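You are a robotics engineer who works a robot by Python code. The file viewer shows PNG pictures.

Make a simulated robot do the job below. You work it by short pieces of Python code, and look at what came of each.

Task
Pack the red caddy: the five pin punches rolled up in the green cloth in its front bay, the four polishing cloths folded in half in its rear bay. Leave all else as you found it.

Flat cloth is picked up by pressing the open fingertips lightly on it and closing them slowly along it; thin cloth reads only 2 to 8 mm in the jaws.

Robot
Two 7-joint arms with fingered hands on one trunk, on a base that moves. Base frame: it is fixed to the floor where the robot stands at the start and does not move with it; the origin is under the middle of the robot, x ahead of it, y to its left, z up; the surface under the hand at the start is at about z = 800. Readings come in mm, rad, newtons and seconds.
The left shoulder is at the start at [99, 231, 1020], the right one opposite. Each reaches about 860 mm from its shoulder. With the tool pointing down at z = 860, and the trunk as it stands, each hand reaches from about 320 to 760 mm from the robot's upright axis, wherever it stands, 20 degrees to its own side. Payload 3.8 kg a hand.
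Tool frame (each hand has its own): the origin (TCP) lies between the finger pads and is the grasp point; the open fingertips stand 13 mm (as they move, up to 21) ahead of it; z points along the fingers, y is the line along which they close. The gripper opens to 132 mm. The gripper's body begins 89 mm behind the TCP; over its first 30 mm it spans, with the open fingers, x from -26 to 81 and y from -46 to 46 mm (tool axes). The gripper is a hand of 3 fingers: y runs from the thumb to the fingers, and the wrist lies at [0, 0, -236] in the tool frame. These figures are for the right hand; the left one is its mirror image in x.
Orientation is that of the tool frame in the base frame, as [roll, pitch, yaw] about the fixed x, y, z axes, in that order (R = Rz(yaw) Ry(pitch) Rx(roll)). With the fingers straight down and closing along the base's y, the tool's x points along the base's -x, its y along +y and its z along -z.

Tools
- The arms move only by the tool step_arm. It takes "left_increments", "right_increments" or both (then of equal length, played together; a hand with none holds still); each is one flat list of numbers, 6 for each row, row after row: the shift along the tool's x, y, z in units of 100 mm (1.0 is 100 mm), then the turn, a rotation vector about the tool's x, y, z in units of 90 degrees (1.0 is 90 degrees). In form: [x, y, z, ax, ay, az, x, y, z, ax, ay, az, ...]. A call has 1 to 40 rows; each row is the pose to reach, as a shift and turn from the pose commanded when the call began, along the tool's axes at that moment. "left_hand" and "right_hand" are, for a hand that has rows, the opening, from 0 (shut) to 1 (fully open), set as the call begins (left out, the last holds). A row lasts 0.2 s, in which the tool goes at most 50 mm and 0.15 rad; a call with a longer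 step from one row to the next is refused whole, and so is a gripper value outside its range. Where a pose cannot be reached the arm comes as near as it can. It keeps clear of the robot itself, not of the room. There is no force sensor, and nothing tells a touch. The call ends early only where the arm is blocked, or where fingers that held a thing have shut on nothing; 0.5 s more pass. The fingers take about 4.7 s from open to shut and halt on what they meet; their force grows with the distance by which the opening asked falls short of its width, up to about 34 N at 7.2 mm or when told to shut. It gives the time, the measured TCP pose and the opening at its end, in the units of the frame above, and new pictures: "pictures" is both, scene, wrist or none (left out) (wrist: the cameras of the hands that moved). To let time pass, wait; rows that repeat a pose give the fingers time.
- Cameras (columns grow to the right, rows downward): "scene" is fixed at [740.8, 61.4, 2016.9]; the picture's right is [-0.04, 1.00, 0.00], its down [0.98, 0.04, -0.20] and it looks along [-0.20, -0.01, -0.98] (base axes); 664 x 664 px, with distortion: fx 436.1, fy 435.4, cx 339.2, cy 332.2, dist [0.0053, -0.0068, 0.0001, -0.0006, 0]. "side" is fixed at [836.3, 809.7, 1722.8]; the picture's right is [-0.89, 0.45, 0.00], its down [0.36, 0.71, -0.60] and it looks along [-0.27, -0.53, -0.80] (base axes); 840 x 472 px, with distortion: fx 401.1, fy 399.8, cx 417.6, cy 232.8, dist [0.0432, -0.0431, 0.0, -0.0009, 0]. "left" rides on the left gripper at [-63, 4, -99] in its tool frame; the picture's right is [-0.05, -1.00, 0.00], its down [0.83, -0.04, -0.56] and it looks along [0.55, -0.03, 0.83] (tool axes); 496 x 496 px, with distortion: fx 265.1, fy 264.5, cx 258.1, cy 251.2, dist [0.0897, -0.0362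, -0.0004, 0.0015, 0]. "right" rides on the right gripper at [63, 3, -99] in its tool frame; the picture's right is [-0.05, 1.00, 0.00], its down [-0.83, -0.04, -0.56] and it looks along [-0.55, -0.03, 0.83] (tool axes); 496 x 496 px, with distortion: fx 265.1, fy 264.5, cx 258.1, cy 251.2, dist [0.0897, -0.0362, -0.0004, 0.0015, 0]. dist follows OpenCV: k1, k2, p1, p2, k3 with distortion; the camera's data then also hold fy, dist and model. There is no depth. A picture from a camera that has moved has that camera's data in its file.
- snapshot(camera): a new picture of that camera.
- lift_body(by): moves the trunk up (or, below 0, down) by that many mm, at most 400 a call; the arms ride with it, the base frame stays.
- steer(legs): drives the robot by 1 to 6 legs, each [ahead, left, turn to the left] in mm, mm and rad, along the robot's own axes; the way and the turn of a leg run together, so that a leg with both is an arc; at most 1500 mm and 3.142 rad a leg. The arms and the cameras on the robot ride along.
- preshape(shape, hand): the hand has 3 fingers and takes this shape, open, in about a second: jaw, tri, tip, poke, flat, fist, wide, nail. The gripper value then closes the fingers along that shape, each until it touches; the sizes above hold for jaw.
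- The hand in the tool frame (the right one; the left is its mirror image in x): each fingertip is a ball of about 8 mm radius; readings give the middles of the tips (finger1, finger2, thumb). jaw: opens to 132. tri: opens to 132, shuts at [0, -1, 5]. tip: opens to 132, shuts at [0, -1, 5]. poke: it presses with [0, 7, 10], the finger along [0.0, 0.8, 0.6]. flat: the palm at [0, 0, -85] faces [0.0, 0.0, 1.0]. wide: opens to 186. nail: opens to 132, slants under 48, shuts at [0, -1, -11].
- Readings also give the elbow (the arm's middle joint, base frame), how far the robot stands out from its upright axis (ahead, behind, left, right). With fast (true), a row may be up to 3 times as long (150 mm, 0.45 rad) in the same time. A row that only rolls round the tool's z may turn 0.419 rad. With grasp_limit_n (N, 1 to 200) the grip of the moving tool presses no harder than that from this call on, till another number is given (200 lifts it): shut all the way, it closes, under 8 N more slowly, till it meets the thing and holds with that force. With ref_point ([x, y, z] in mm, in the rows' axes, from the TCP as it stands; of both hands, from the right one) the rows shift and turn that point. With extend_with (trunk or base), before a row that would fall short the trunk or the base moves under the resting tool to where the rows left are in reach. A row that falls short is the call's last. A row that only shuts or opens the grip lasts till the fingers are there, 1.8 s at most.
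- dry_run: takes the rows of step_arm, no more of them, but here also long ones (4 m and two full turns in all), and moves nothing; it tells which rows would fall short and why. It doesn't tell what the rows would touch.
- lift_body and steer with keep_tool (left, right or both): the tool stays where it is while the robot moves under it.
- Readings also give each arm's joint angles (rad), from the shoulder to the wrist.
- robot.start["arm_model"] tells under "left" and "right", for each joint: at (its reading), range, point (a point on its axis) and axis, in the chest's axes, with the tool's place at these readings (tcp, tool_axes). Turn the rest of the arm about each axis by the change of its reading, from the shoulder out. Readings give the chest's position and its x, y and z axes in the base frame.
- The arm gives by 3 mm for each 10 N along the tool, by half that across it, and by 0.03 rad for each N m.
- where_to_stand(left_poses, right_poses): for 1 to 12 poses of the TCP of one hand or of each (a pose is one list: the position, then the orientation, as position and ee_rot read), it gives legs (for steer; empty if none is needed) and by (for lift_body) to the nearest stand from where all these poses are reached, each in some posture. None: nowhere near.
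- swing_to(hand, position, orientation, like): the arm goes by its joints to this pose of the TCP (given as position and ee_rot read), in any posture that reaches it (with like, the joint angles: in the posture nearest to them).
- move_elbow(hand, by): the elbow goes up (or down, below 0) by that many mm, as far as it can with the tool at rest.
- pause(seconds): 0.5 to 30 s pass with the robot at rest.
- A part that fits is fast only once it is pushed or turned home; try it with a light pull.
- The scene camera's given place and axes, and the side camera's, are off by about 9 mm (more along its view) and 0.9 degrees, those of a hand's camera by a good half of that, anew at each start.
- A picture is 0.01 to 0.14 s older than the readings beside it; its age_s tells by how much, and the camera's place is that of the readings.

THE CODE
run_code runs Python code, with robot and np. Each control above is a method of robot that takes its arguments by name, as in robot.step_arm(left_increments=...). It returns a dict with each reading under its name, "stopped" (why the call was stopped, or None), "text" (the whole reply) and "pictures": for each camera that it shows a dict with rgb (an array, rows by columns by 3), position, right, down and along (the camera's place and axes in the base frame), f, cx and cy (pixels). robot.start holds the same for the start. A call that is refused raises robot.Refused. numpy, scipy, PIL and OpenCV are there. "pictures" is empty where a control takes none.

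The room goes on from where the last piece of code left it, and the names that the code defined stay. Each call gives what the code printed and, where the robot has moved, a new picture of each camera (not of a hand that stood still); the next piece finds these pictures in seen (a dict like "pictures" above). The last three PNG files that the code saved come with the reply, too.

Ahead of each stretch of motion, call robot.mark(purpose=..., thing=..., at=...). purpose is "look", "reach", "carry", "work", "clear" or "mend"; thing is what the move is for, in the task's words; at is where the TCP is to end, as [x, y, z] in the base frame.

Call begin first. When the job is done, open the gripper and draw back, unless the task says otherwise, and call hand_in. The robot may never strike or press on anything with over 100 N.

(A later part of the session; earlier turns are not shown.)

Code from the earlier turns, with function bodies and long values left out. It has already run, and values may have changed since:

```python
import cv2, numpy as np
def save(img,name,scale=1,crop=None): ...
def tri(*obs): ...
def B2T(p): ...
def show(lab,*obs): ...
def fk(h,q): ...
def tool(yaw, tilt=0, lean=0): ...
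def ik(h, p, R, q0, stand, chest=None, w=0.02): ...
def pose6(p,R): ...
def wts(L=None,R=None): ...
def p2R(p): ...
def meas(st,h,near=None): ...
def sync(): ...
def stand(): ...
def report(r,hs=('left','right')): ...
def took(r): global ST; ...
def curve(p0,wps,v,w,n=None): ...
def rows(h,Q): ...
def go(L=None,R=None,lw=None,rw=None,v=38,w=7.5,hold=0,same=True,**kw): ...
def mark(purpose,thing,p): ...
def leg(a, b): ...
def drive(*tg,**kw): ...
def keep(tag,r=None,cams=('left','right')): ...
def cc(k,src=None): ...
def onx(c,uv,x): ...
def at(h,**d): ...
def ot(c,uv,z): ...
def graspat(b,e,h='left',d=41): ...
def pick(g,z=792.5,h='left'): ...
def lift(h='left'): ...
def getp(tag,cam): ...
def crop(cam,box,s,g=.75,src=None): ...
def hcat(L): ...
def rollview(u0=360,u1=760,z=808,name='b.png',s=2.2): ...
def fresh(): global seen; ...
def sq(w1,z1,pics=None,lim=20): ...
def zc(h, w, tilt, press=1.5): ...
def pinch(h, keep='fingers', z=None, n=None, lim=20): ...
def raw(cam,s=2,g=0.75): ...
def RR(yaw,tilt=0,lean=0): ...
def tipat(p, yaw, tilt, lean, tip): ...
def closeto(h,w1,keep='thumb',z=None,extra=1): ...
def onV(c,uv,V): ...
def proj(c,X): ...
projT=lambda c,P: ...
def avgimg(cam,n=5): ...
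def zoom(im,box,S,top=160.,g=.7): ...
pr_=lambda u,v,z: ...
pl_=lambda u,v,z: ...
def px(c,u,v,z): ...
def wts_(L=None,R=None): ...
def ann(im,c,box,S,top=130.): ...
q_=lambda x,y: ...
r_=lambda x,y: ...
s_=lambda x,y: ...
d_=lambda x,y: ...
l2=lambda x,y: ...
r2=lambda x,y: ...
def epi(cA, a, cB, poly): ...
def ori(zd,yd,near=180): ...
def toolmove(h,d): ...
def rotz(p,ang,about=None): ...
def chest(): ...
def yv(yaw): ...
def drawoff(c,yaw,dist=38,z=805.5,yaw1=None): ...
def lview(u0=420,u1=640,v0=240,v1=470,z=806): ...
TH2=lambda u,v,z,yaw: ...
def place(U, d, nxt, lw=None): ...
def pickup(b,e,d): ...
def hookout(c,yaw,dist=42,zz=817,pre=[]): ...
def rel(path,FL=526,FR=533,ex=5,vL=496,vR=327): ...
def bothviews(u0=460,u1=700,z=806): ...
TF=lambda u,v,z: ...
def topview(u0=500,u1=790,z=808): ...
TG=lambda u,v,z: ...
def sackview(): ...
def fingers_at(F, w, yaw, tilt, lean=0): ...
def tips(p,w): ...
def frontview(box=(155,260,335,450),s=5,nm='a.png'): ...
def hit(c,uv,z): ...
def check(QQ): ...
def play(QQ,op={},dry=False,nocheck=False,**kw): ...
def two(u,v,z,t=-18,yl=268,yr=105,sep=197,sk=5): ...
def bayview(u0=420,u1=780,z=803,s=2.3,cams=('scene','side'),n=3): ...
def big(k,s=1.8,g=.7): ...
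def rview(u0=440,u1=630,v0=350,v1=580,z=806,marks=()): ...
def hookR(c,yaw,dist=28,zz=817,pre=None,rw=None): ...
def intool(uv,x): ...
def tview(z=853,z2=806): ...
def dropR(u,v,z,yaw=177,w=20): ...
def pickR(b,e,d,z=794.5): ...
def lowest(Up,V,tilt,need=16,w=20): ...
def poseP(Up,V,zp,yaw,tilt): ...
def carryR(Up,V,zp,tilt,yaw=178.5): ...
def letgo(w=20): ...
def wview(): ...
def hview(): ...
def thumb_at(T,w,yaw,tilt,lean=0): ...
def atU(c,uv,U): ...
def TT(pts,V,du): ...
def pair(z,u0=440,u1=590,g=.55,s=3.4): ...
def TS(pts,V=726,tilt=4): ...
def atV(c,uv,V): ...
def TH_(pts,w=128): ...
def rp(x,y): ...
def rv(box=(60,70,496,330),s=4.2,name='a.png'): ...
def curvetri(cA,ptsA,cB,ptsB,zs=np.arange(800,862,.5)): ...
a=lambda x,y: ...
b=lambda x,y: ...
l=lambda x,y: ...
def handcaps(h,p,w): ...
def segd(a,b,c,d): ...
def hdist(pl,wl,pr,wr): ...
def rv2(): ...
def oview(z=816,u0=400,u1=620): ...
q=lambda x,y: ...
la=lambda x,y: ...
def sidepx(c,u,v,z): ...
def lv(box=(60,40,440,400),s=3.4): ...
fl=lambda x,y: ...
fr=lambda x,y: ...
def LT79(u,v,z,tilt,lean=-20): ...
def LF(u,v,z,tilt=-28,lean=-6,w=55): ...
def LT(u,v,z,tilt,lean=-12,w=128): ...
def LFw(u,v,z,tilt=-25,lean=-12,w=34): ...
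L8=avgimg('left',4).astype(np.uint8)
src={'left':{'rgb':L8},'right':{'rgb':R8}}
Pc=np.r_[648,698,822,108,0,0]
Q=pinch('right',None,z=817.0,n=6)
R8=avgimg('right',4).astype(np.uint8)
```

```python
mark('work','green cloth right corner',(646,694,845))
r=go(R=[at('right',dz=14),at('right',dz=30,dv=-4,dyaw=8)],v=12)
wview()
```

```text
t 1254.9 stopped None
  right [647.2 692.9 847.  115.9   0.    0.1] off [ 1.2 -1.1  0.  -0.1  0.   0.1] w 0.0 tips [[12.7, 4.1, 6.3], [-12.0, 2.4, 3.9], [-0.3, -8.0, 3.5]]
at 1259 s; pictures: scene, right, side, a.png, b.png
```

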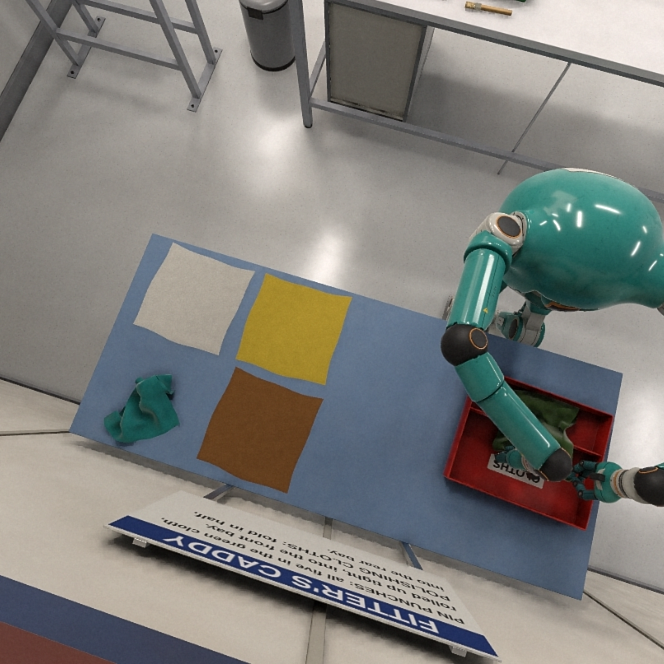

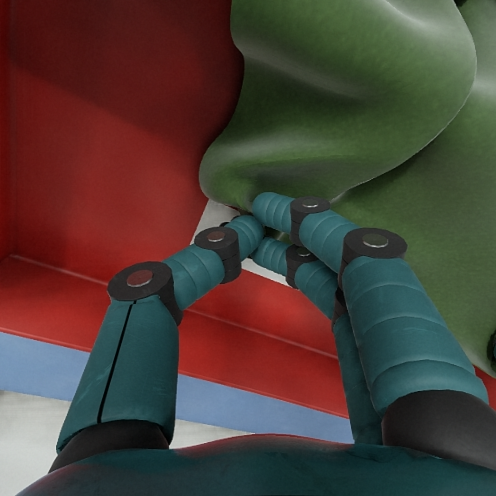

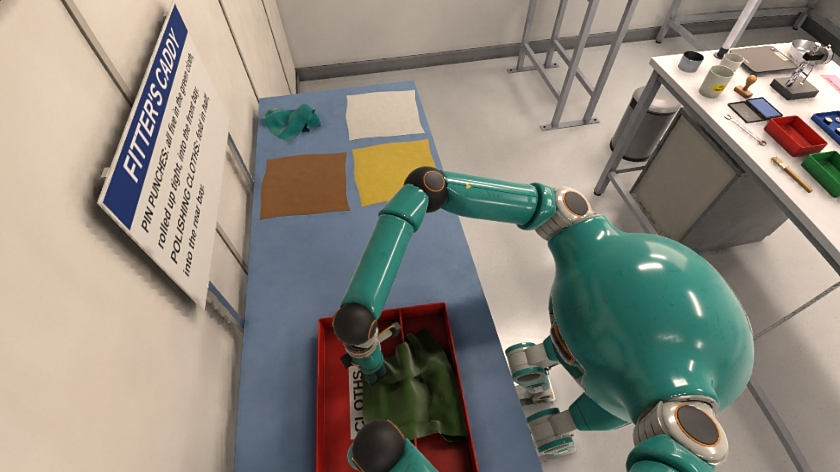

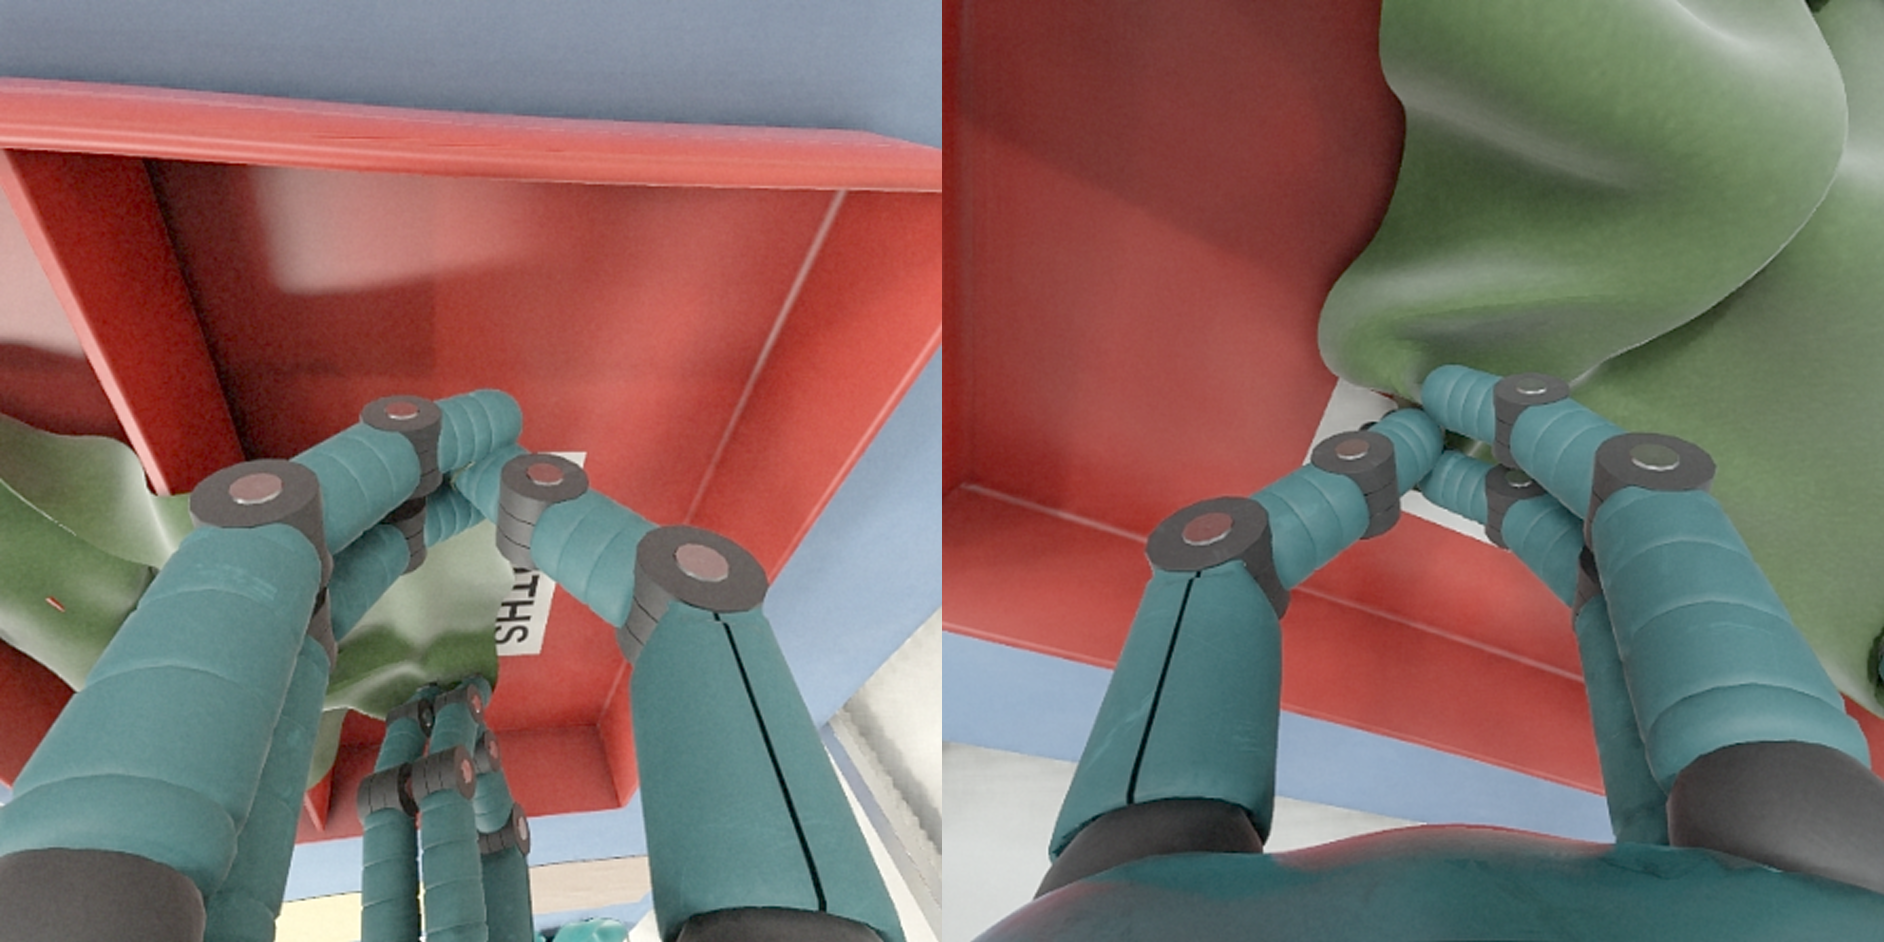

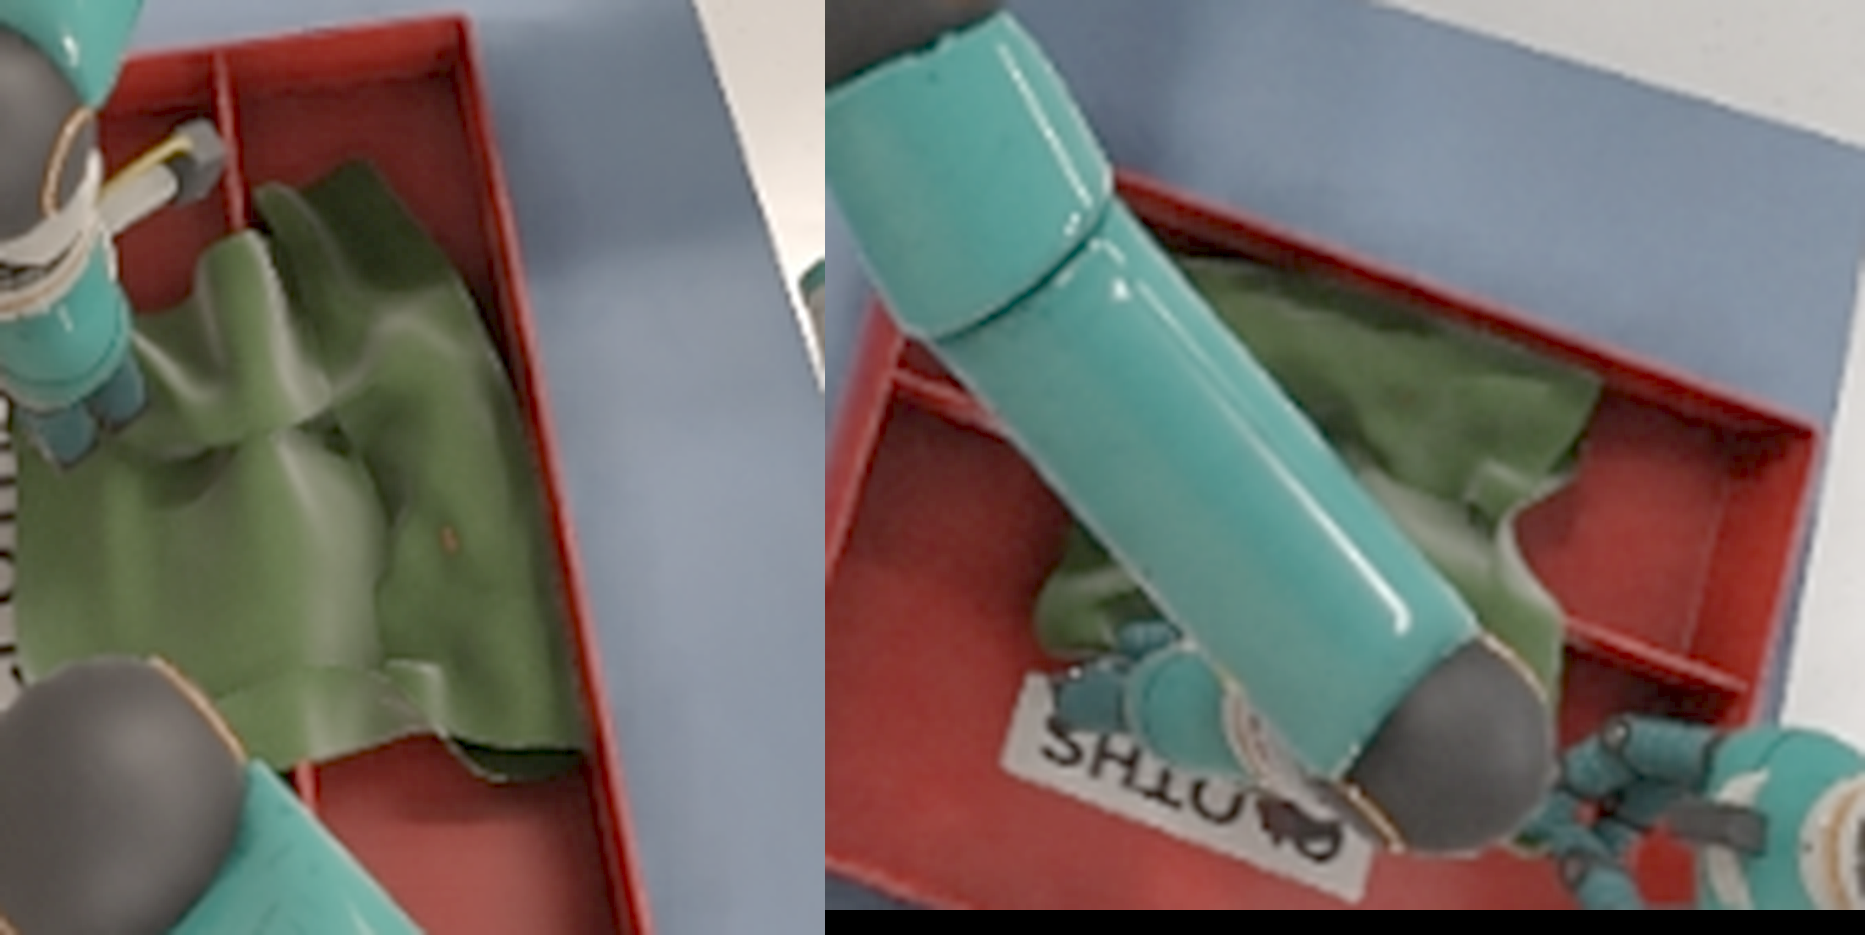

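```python
Lw=[np.r_[652,861,884,177,-6,-8],np.r_[628,863,925,177,-5,-8],np.r_[575,862,957,177,-3,-8],np.r_[522,860,966,177,0,-8]]
Rw=[np.r_[645,684,876,122,0,0],np.r_[620,678,920,128,0,1],np.r_[570,676,950,135,0,2],np.r_[518,674,958,142,0,3]]
mark('work','green cloth outer flap',Rw[-1][:3])
r=go(L=Lw,R=Rw,v=22,w=6)
wview()
```

```text
t 1262.4 stopped None
  left [522.8 858.1 966.6 177.1   0.1  -7.8] off [ 0.8 -1.9  0.6  0.1  0.1  0.2] w 0.0 tips [[-11.5, -1.1, 2.6], [12.2, 3.0, 5.9], [-0.3, -1.4, 2.5]]
  right [519.6 672.5 957.5 142.   -0.1   2.9] off [ 1.6 -1.5 -0.5  0.  -0.1 -0.1] w 0.0 tips [[12.7, 4.1, 6.3], [-12.6, 1.6, 4.0], [-0.3, -8.0, 3.5]]
at 1267 s; pictures: scene, right, left, side, a.png, b.png
```

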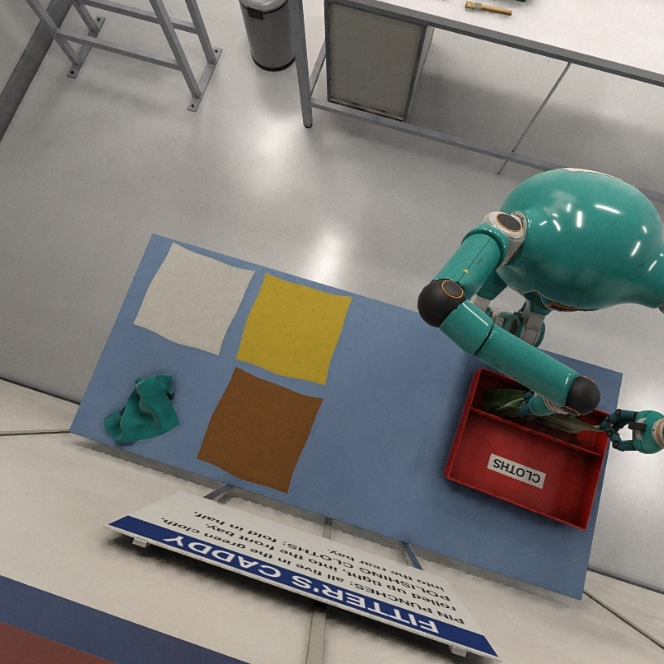

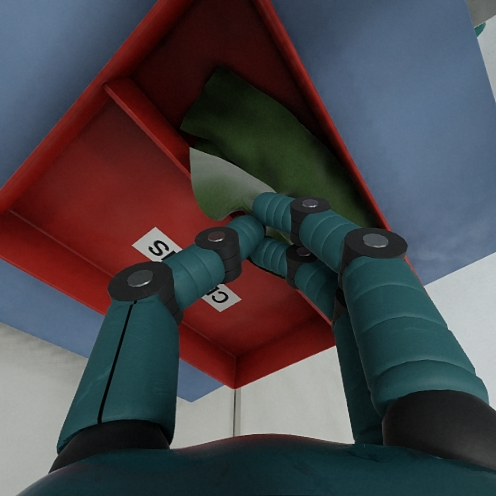

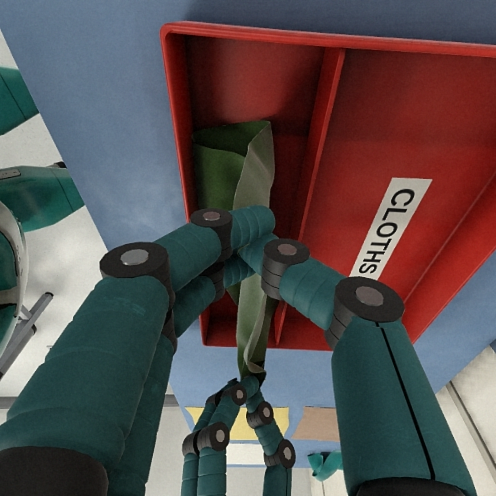

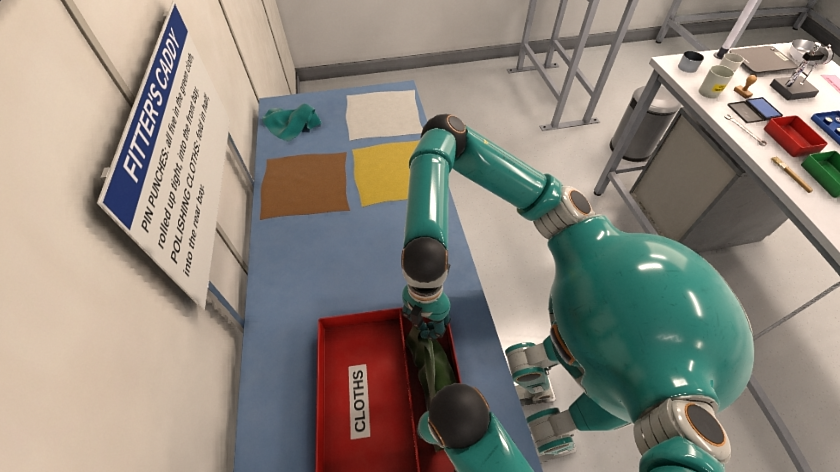

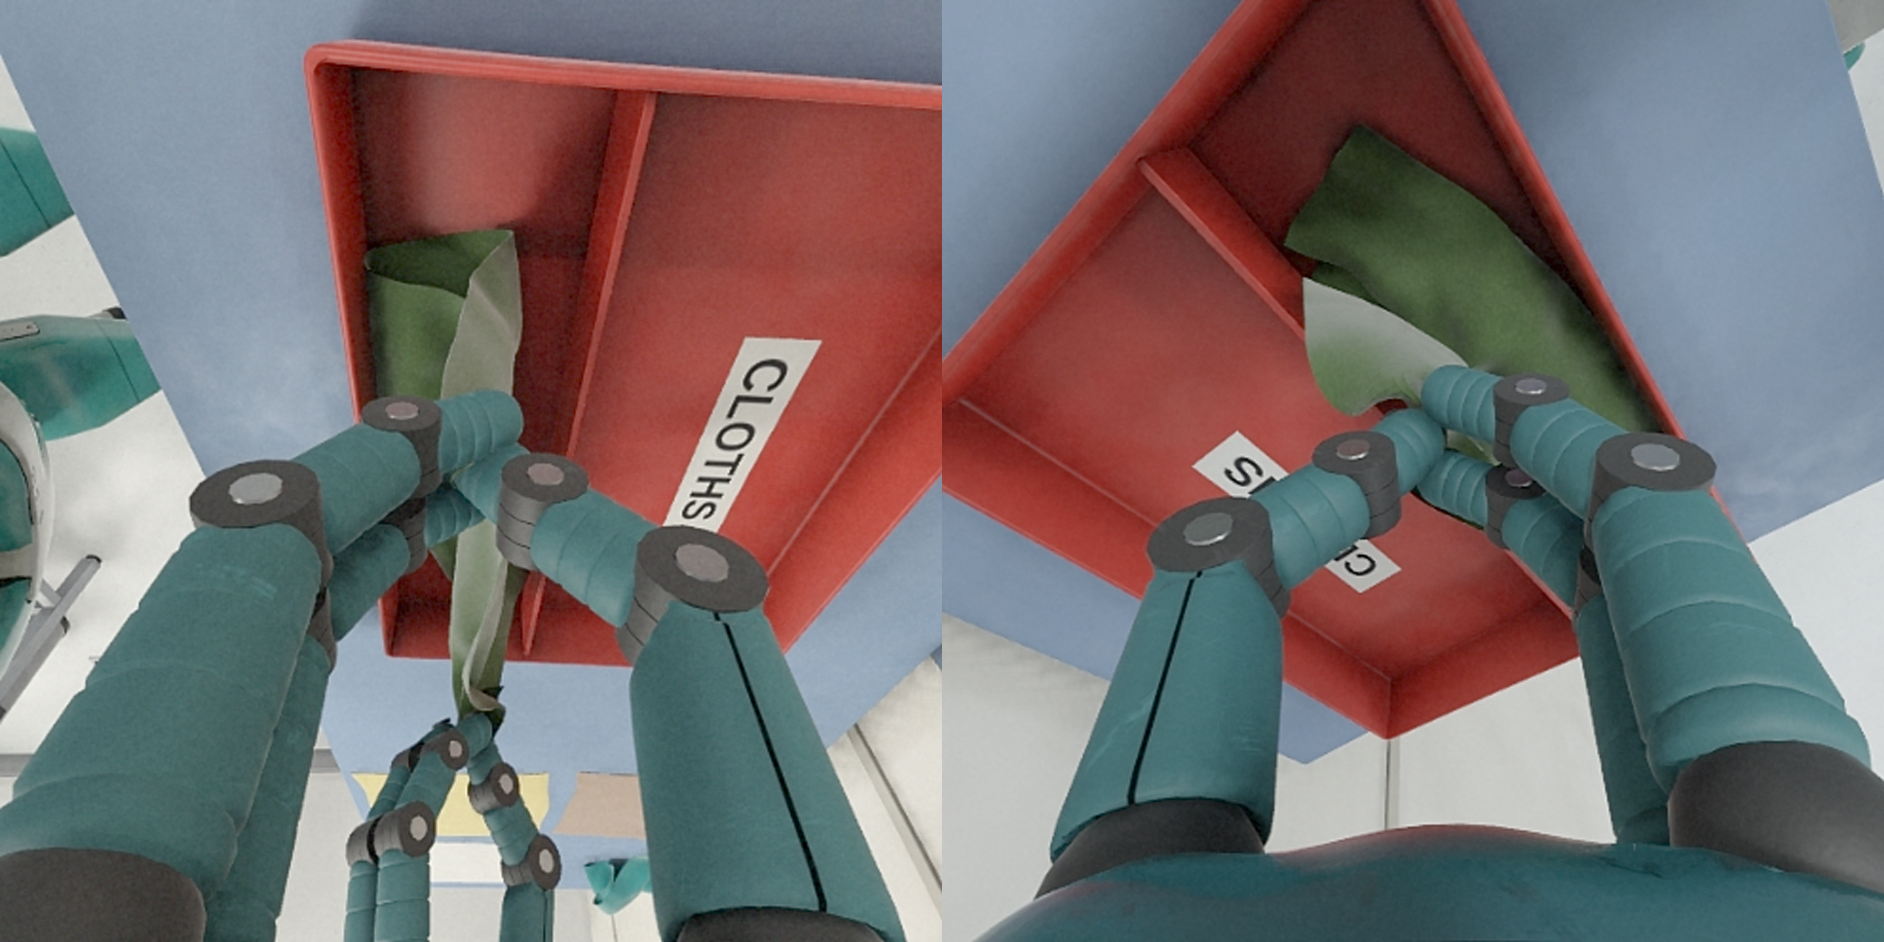

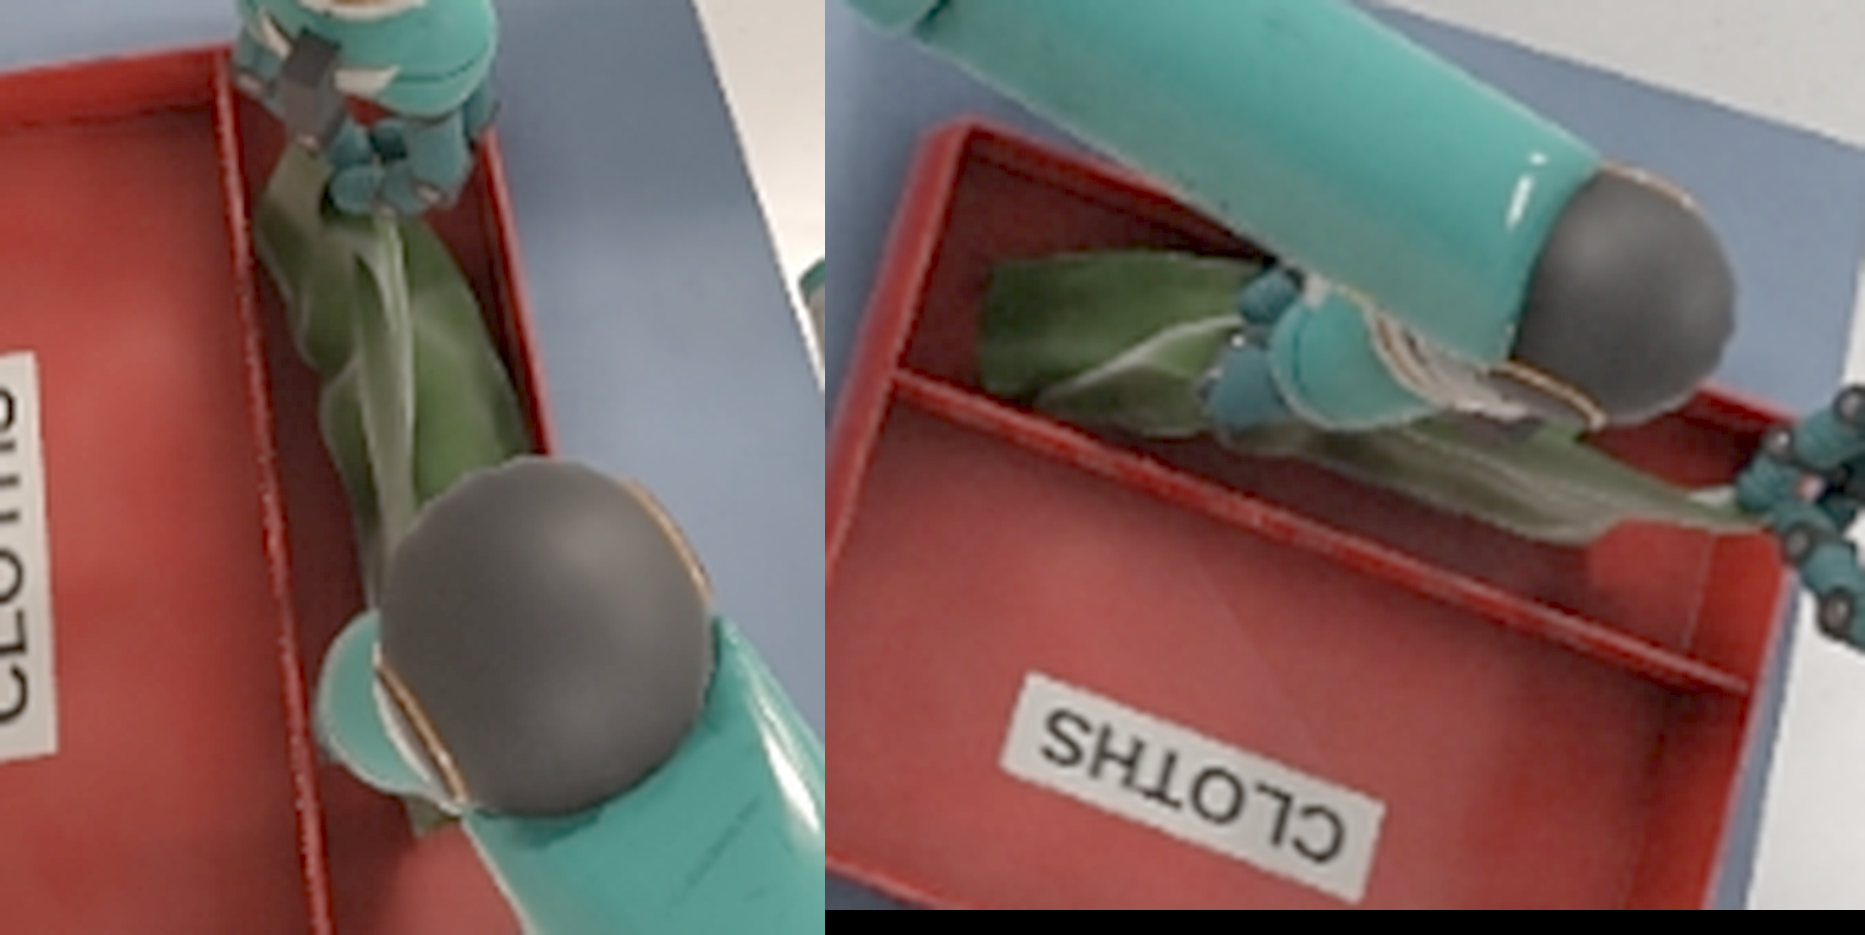

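```python
Lw=[np.r_[472,860,967,177,2,-8],np.r_[424,861,938,177,4,-7],np.r_[392,861,894,177,6,-6]]
Rw=[np.r_[468,671,959,147,2,3],np.r_[424,670,930,152,4,3],np.r_[396,669,890,155,6,3]]
mark('work','green cloth outer flap',Rw[-1][:3])
r=go(L=Lw,R=Rw,v=22,w=6)
wview()
```

```text
t 1269.6 stopped None
  left [393.4 859.4 894.8 177.2   5.9  -5.9] off [ 1.4 -1.6  0.8  0.2 -0.1  0.1] w 0.0 tips [[-11.5, -1.1, 2.6], [12.2, 3.0, 5.9], [-0.3, -1.4, 2.5]]
  right [396.9 667.7 889.4 154.8   6.2   3.4] off [ 0.9 -1.3 -0.6 -0.2  0.2  0.4] w 0.0 tips [[12.7, 4.1, 6.3], [-12.6, 1.6, 4.0], [-0.3, -8.0, 3.5]]
at 1272 s; pictures: scene, right, left, side, a.png, b.png
```

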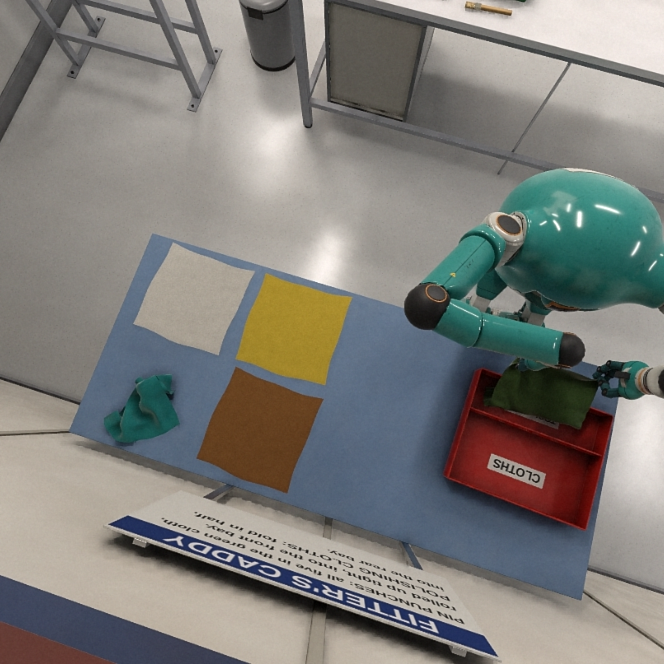

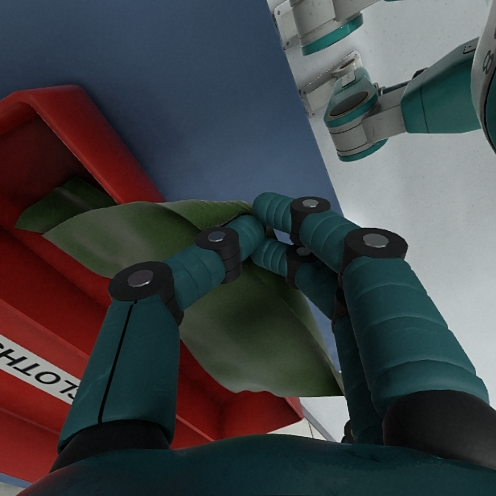

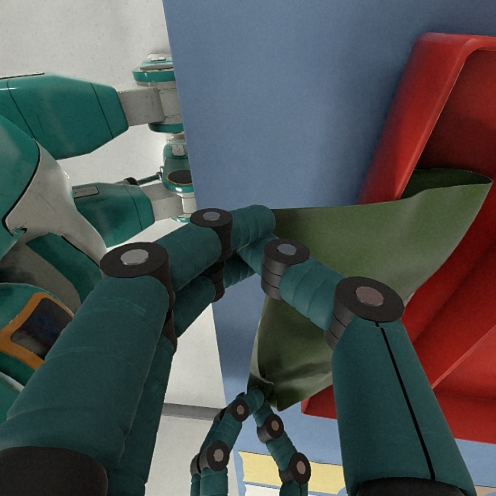

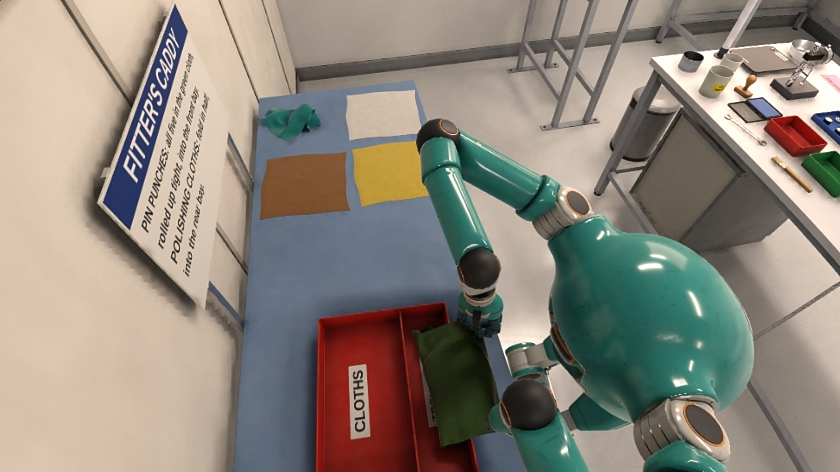

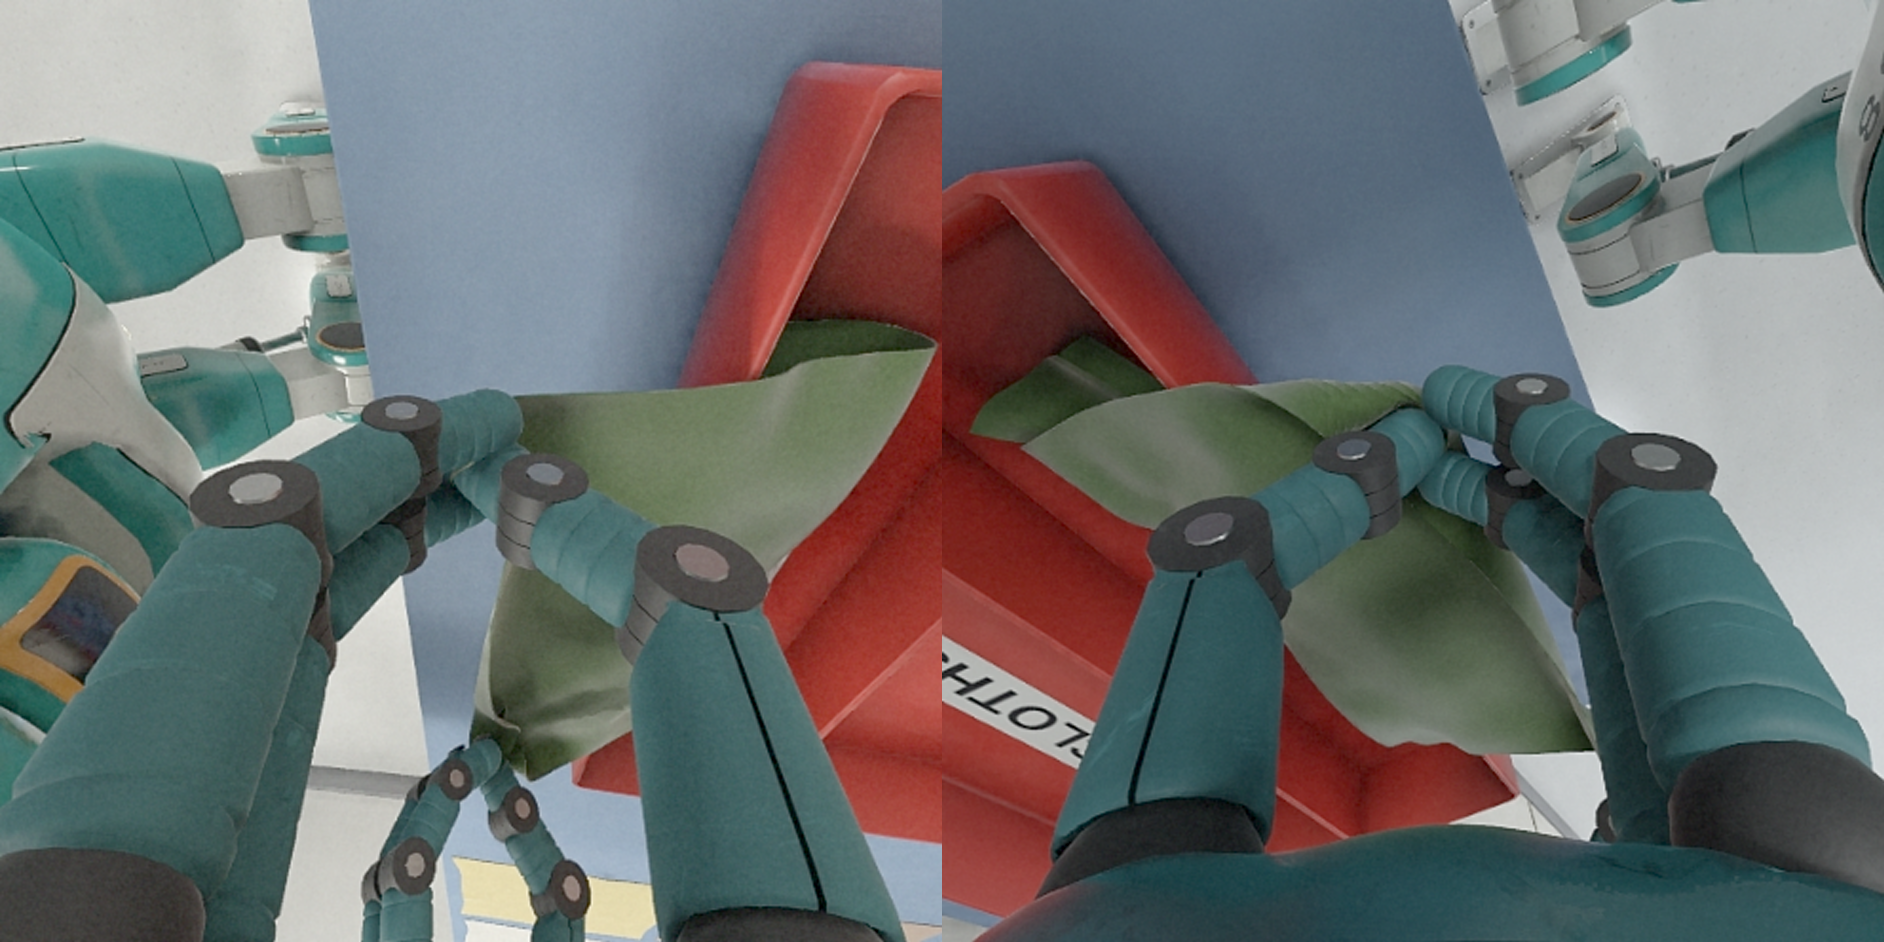

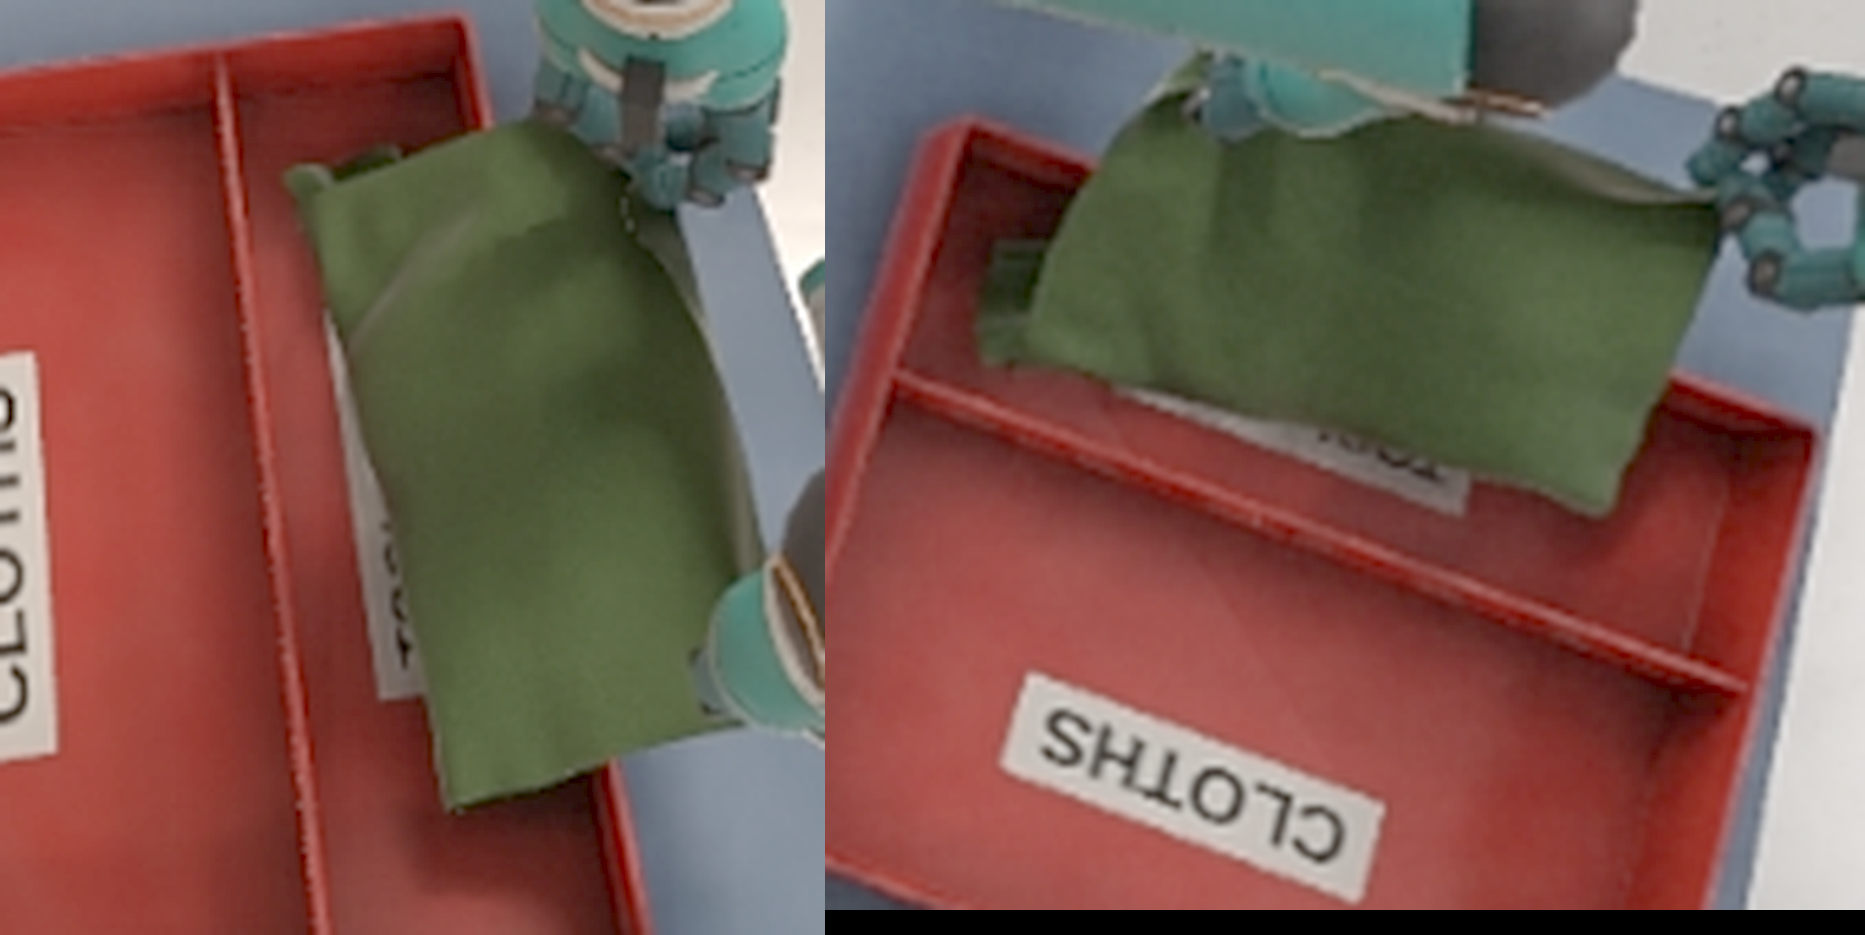

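```python
oview(820,370,600)
L8=avgimg('left',4).astype(np.uint8); R8=avgimg('right',4).astype(np.uint8); src={'left':{'rgb':L8},'right':{'rgb':R8}}
save(hcat([crop('left',(236,130,496,430),3.4,g=.55,src=src),crop('right',(0,130,300,430),3.4,g=.55,src=src)]),'a.png')
X,res=tri((cc('left'),(492,182)),(cc('side'),(360+450/5.5,300+808/5.5)),(cc('scene'),(460+(1608-825)/6.5,350+514/6.5))); print(B2T(X),res)
```

```text
[526.83971747 867.05777899 825.4       ] [5.9 2.  4.5]
at 1272 s; pictures: b.png, a.png
```

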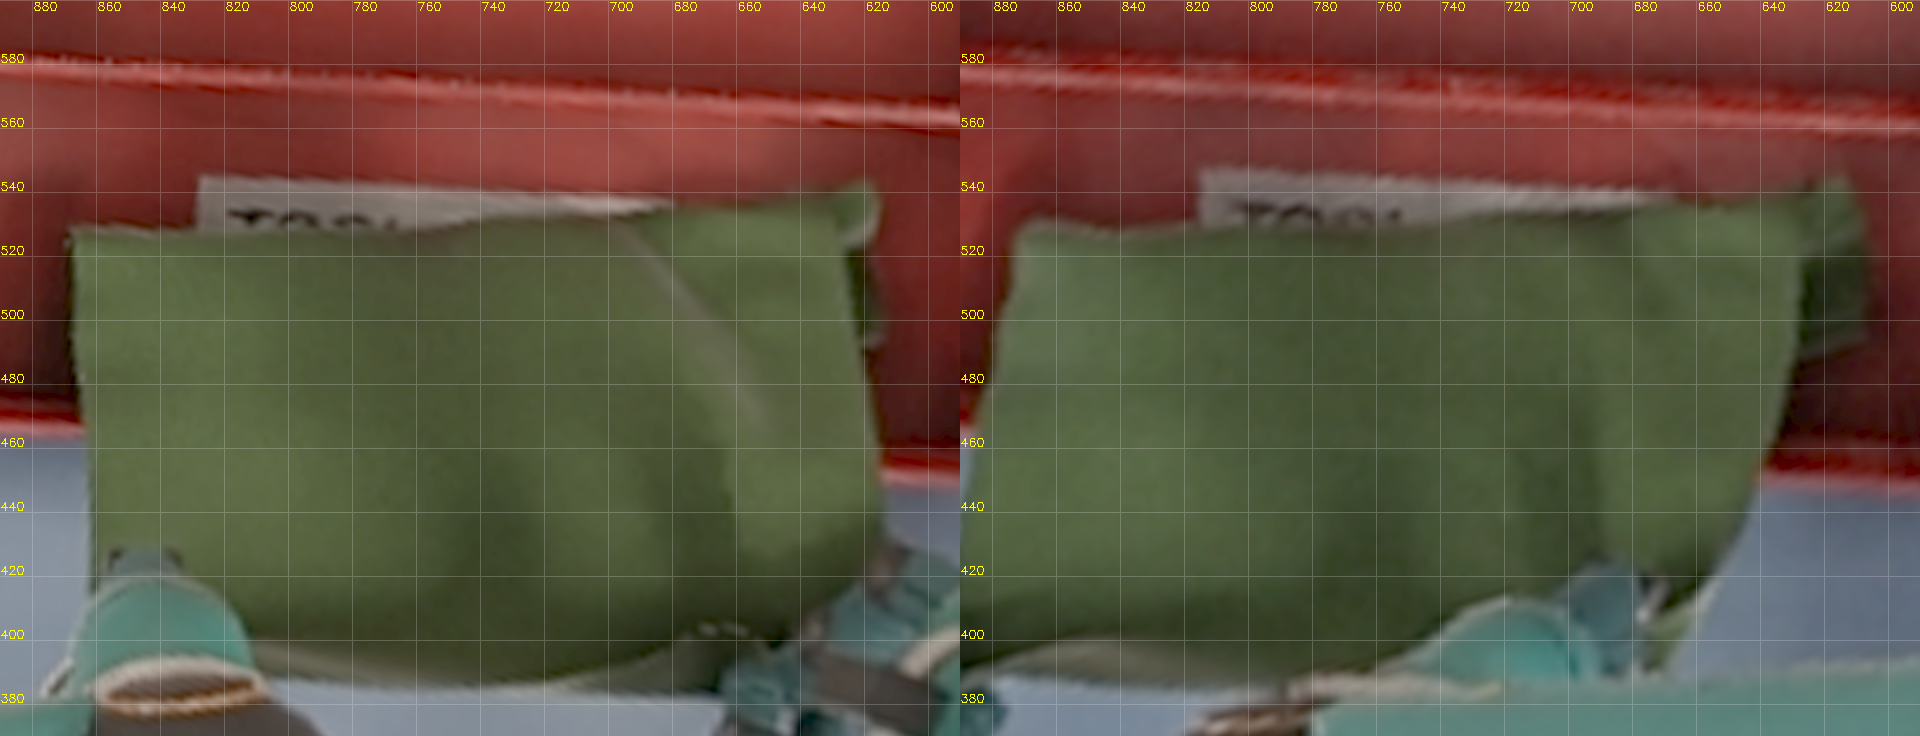

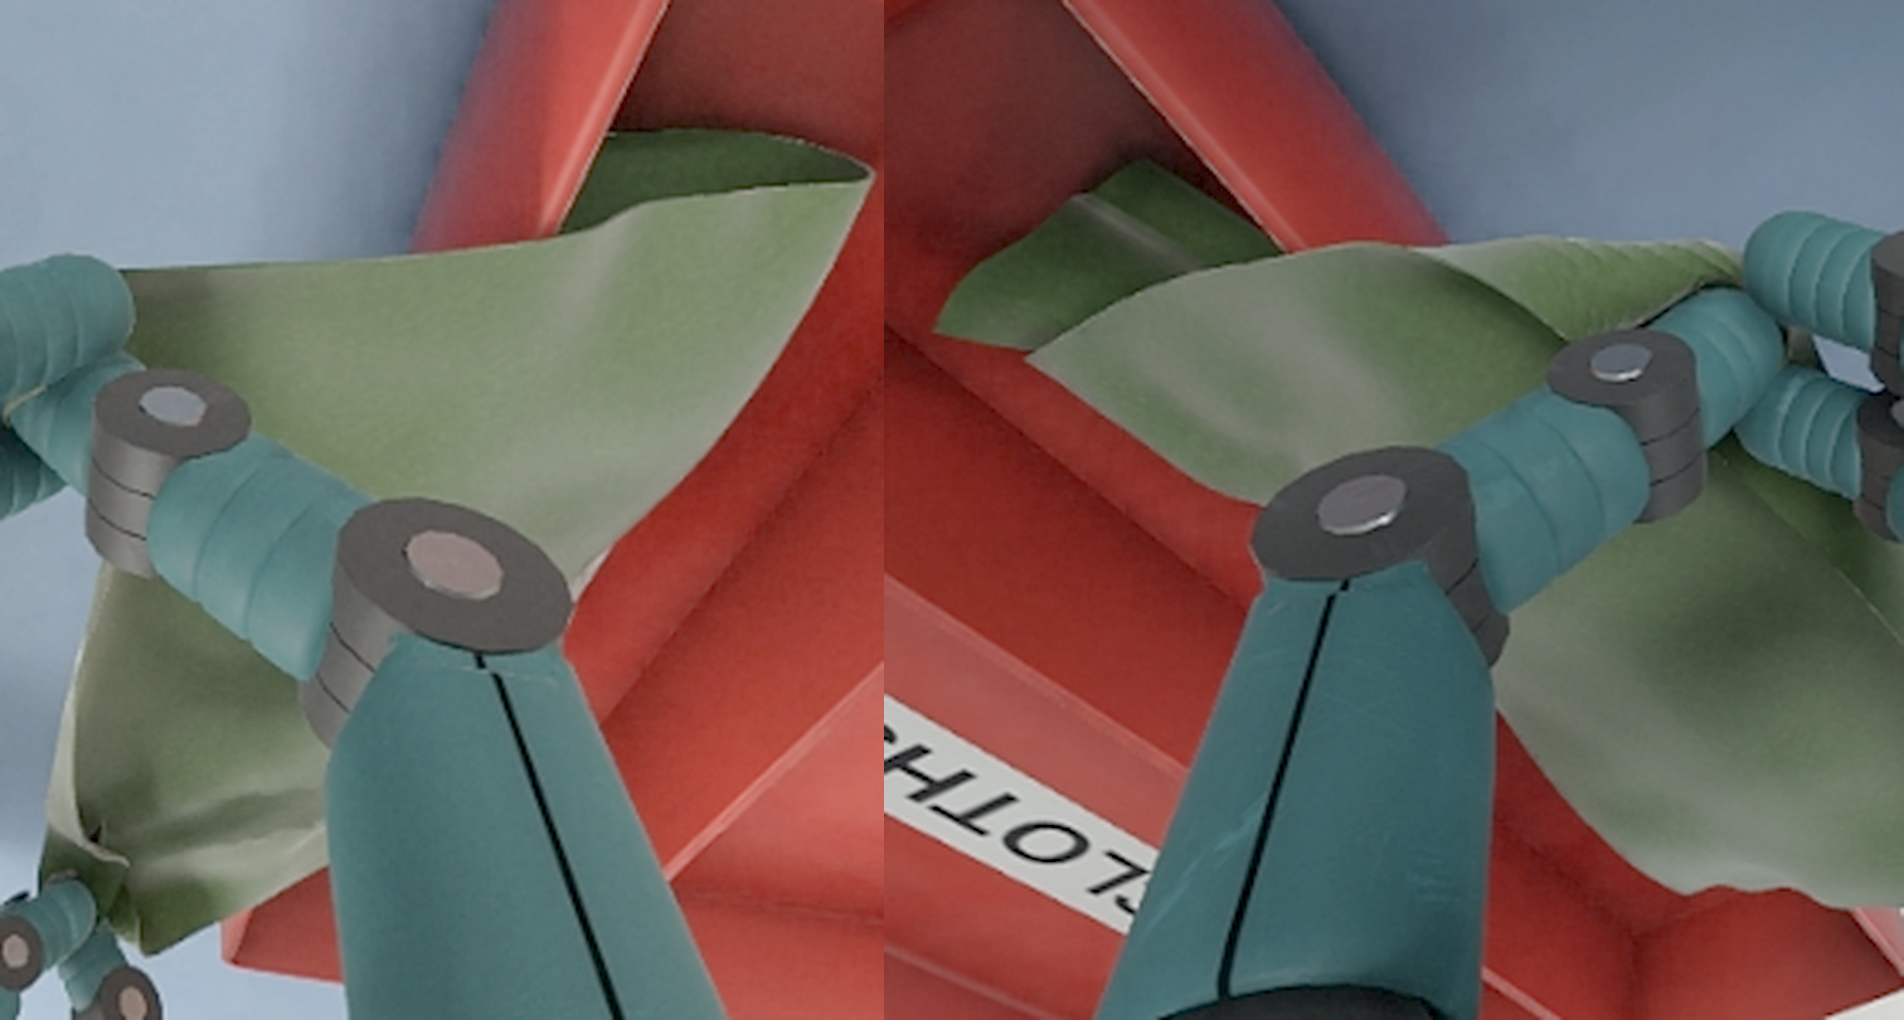

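```python
mark('work','green cloth tail',(398,668,826))
r=go(L=[np.r_[386,861,860,177,6,-6],np.r_[394,861,824,177,6,-6]],R=[np.r_[390,669,858,158,6,3],np.r_[398,669,826,162,6,3]],v=20,w=6)
mark('clear','green cloth tail',(385,690,880))
QL=np.array([at('left',du=-2),at('left',du=-5),at('left',du=-10),at('left',du=-17),at('left',du=-24,dz=3),at('left',du=-28,dz=14),at('left',du=-26,dz=34,dv=-5),at('left',du=-18,dz=56,dv=-14)])
QR=np.array([at('right',du=-2),at('right',du=-5),at('right',du=-10),at('right',du=-16),at('right',du=-21,dz=3),at('right',du=-23,dz=14),at('right',du=-20,dz=34,dv=2),at('right',du=-12,dz=56,dv=4)])
r=play({'left':QL,'right':QR},{'left':30,'right':30})
wview()
```

```text
t 1274.0 stopped None
  left [394.8 860.1 824.1 177.2   6.   -6. ] off [ 0.8 -0.9  0.1  0.2 -0.  -0. ] w 0.0 tips [[-11.5, -1.1, 2.6], [12.2, 3.0, 5.9], [-0.3, -1.4, 2.5]]
  right [399.6 668.  825.8 161.9   5.8   3.2] off [ 1.6 -1.  -0.2 -0.1 -0.2  0.2] w 0.0 tips [[12.7, 4.1, 6.3], [-12.6, 1.6, 4.0], [-0.3, -8.0, 3.5]]
t 1277.2 stopped None
  left [377.1 845.2 880.7 177.1   6.1  -5.8] off [ 1.1 -1.8  0.7  0.1  0.1  0.2] w 31.0 tips [[-11.6, 23.3, 4.7], [12.5, 24.0, 4.4], [0.1, -23.9, 3.2]]
  right [386.7 672.1 881.  161.9   5.9   3.2] off [ 0.7 -0.9 -1.  -0.1 -0.1  0.2] w 29.8 tips [[12.3, 23.3, 6.1], [-12.0, 22.9, 5.7], [-0.5, -23.8, 3.5]]
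at 1277 s; pictures: scene, right, left, side, a.png, b.png
```

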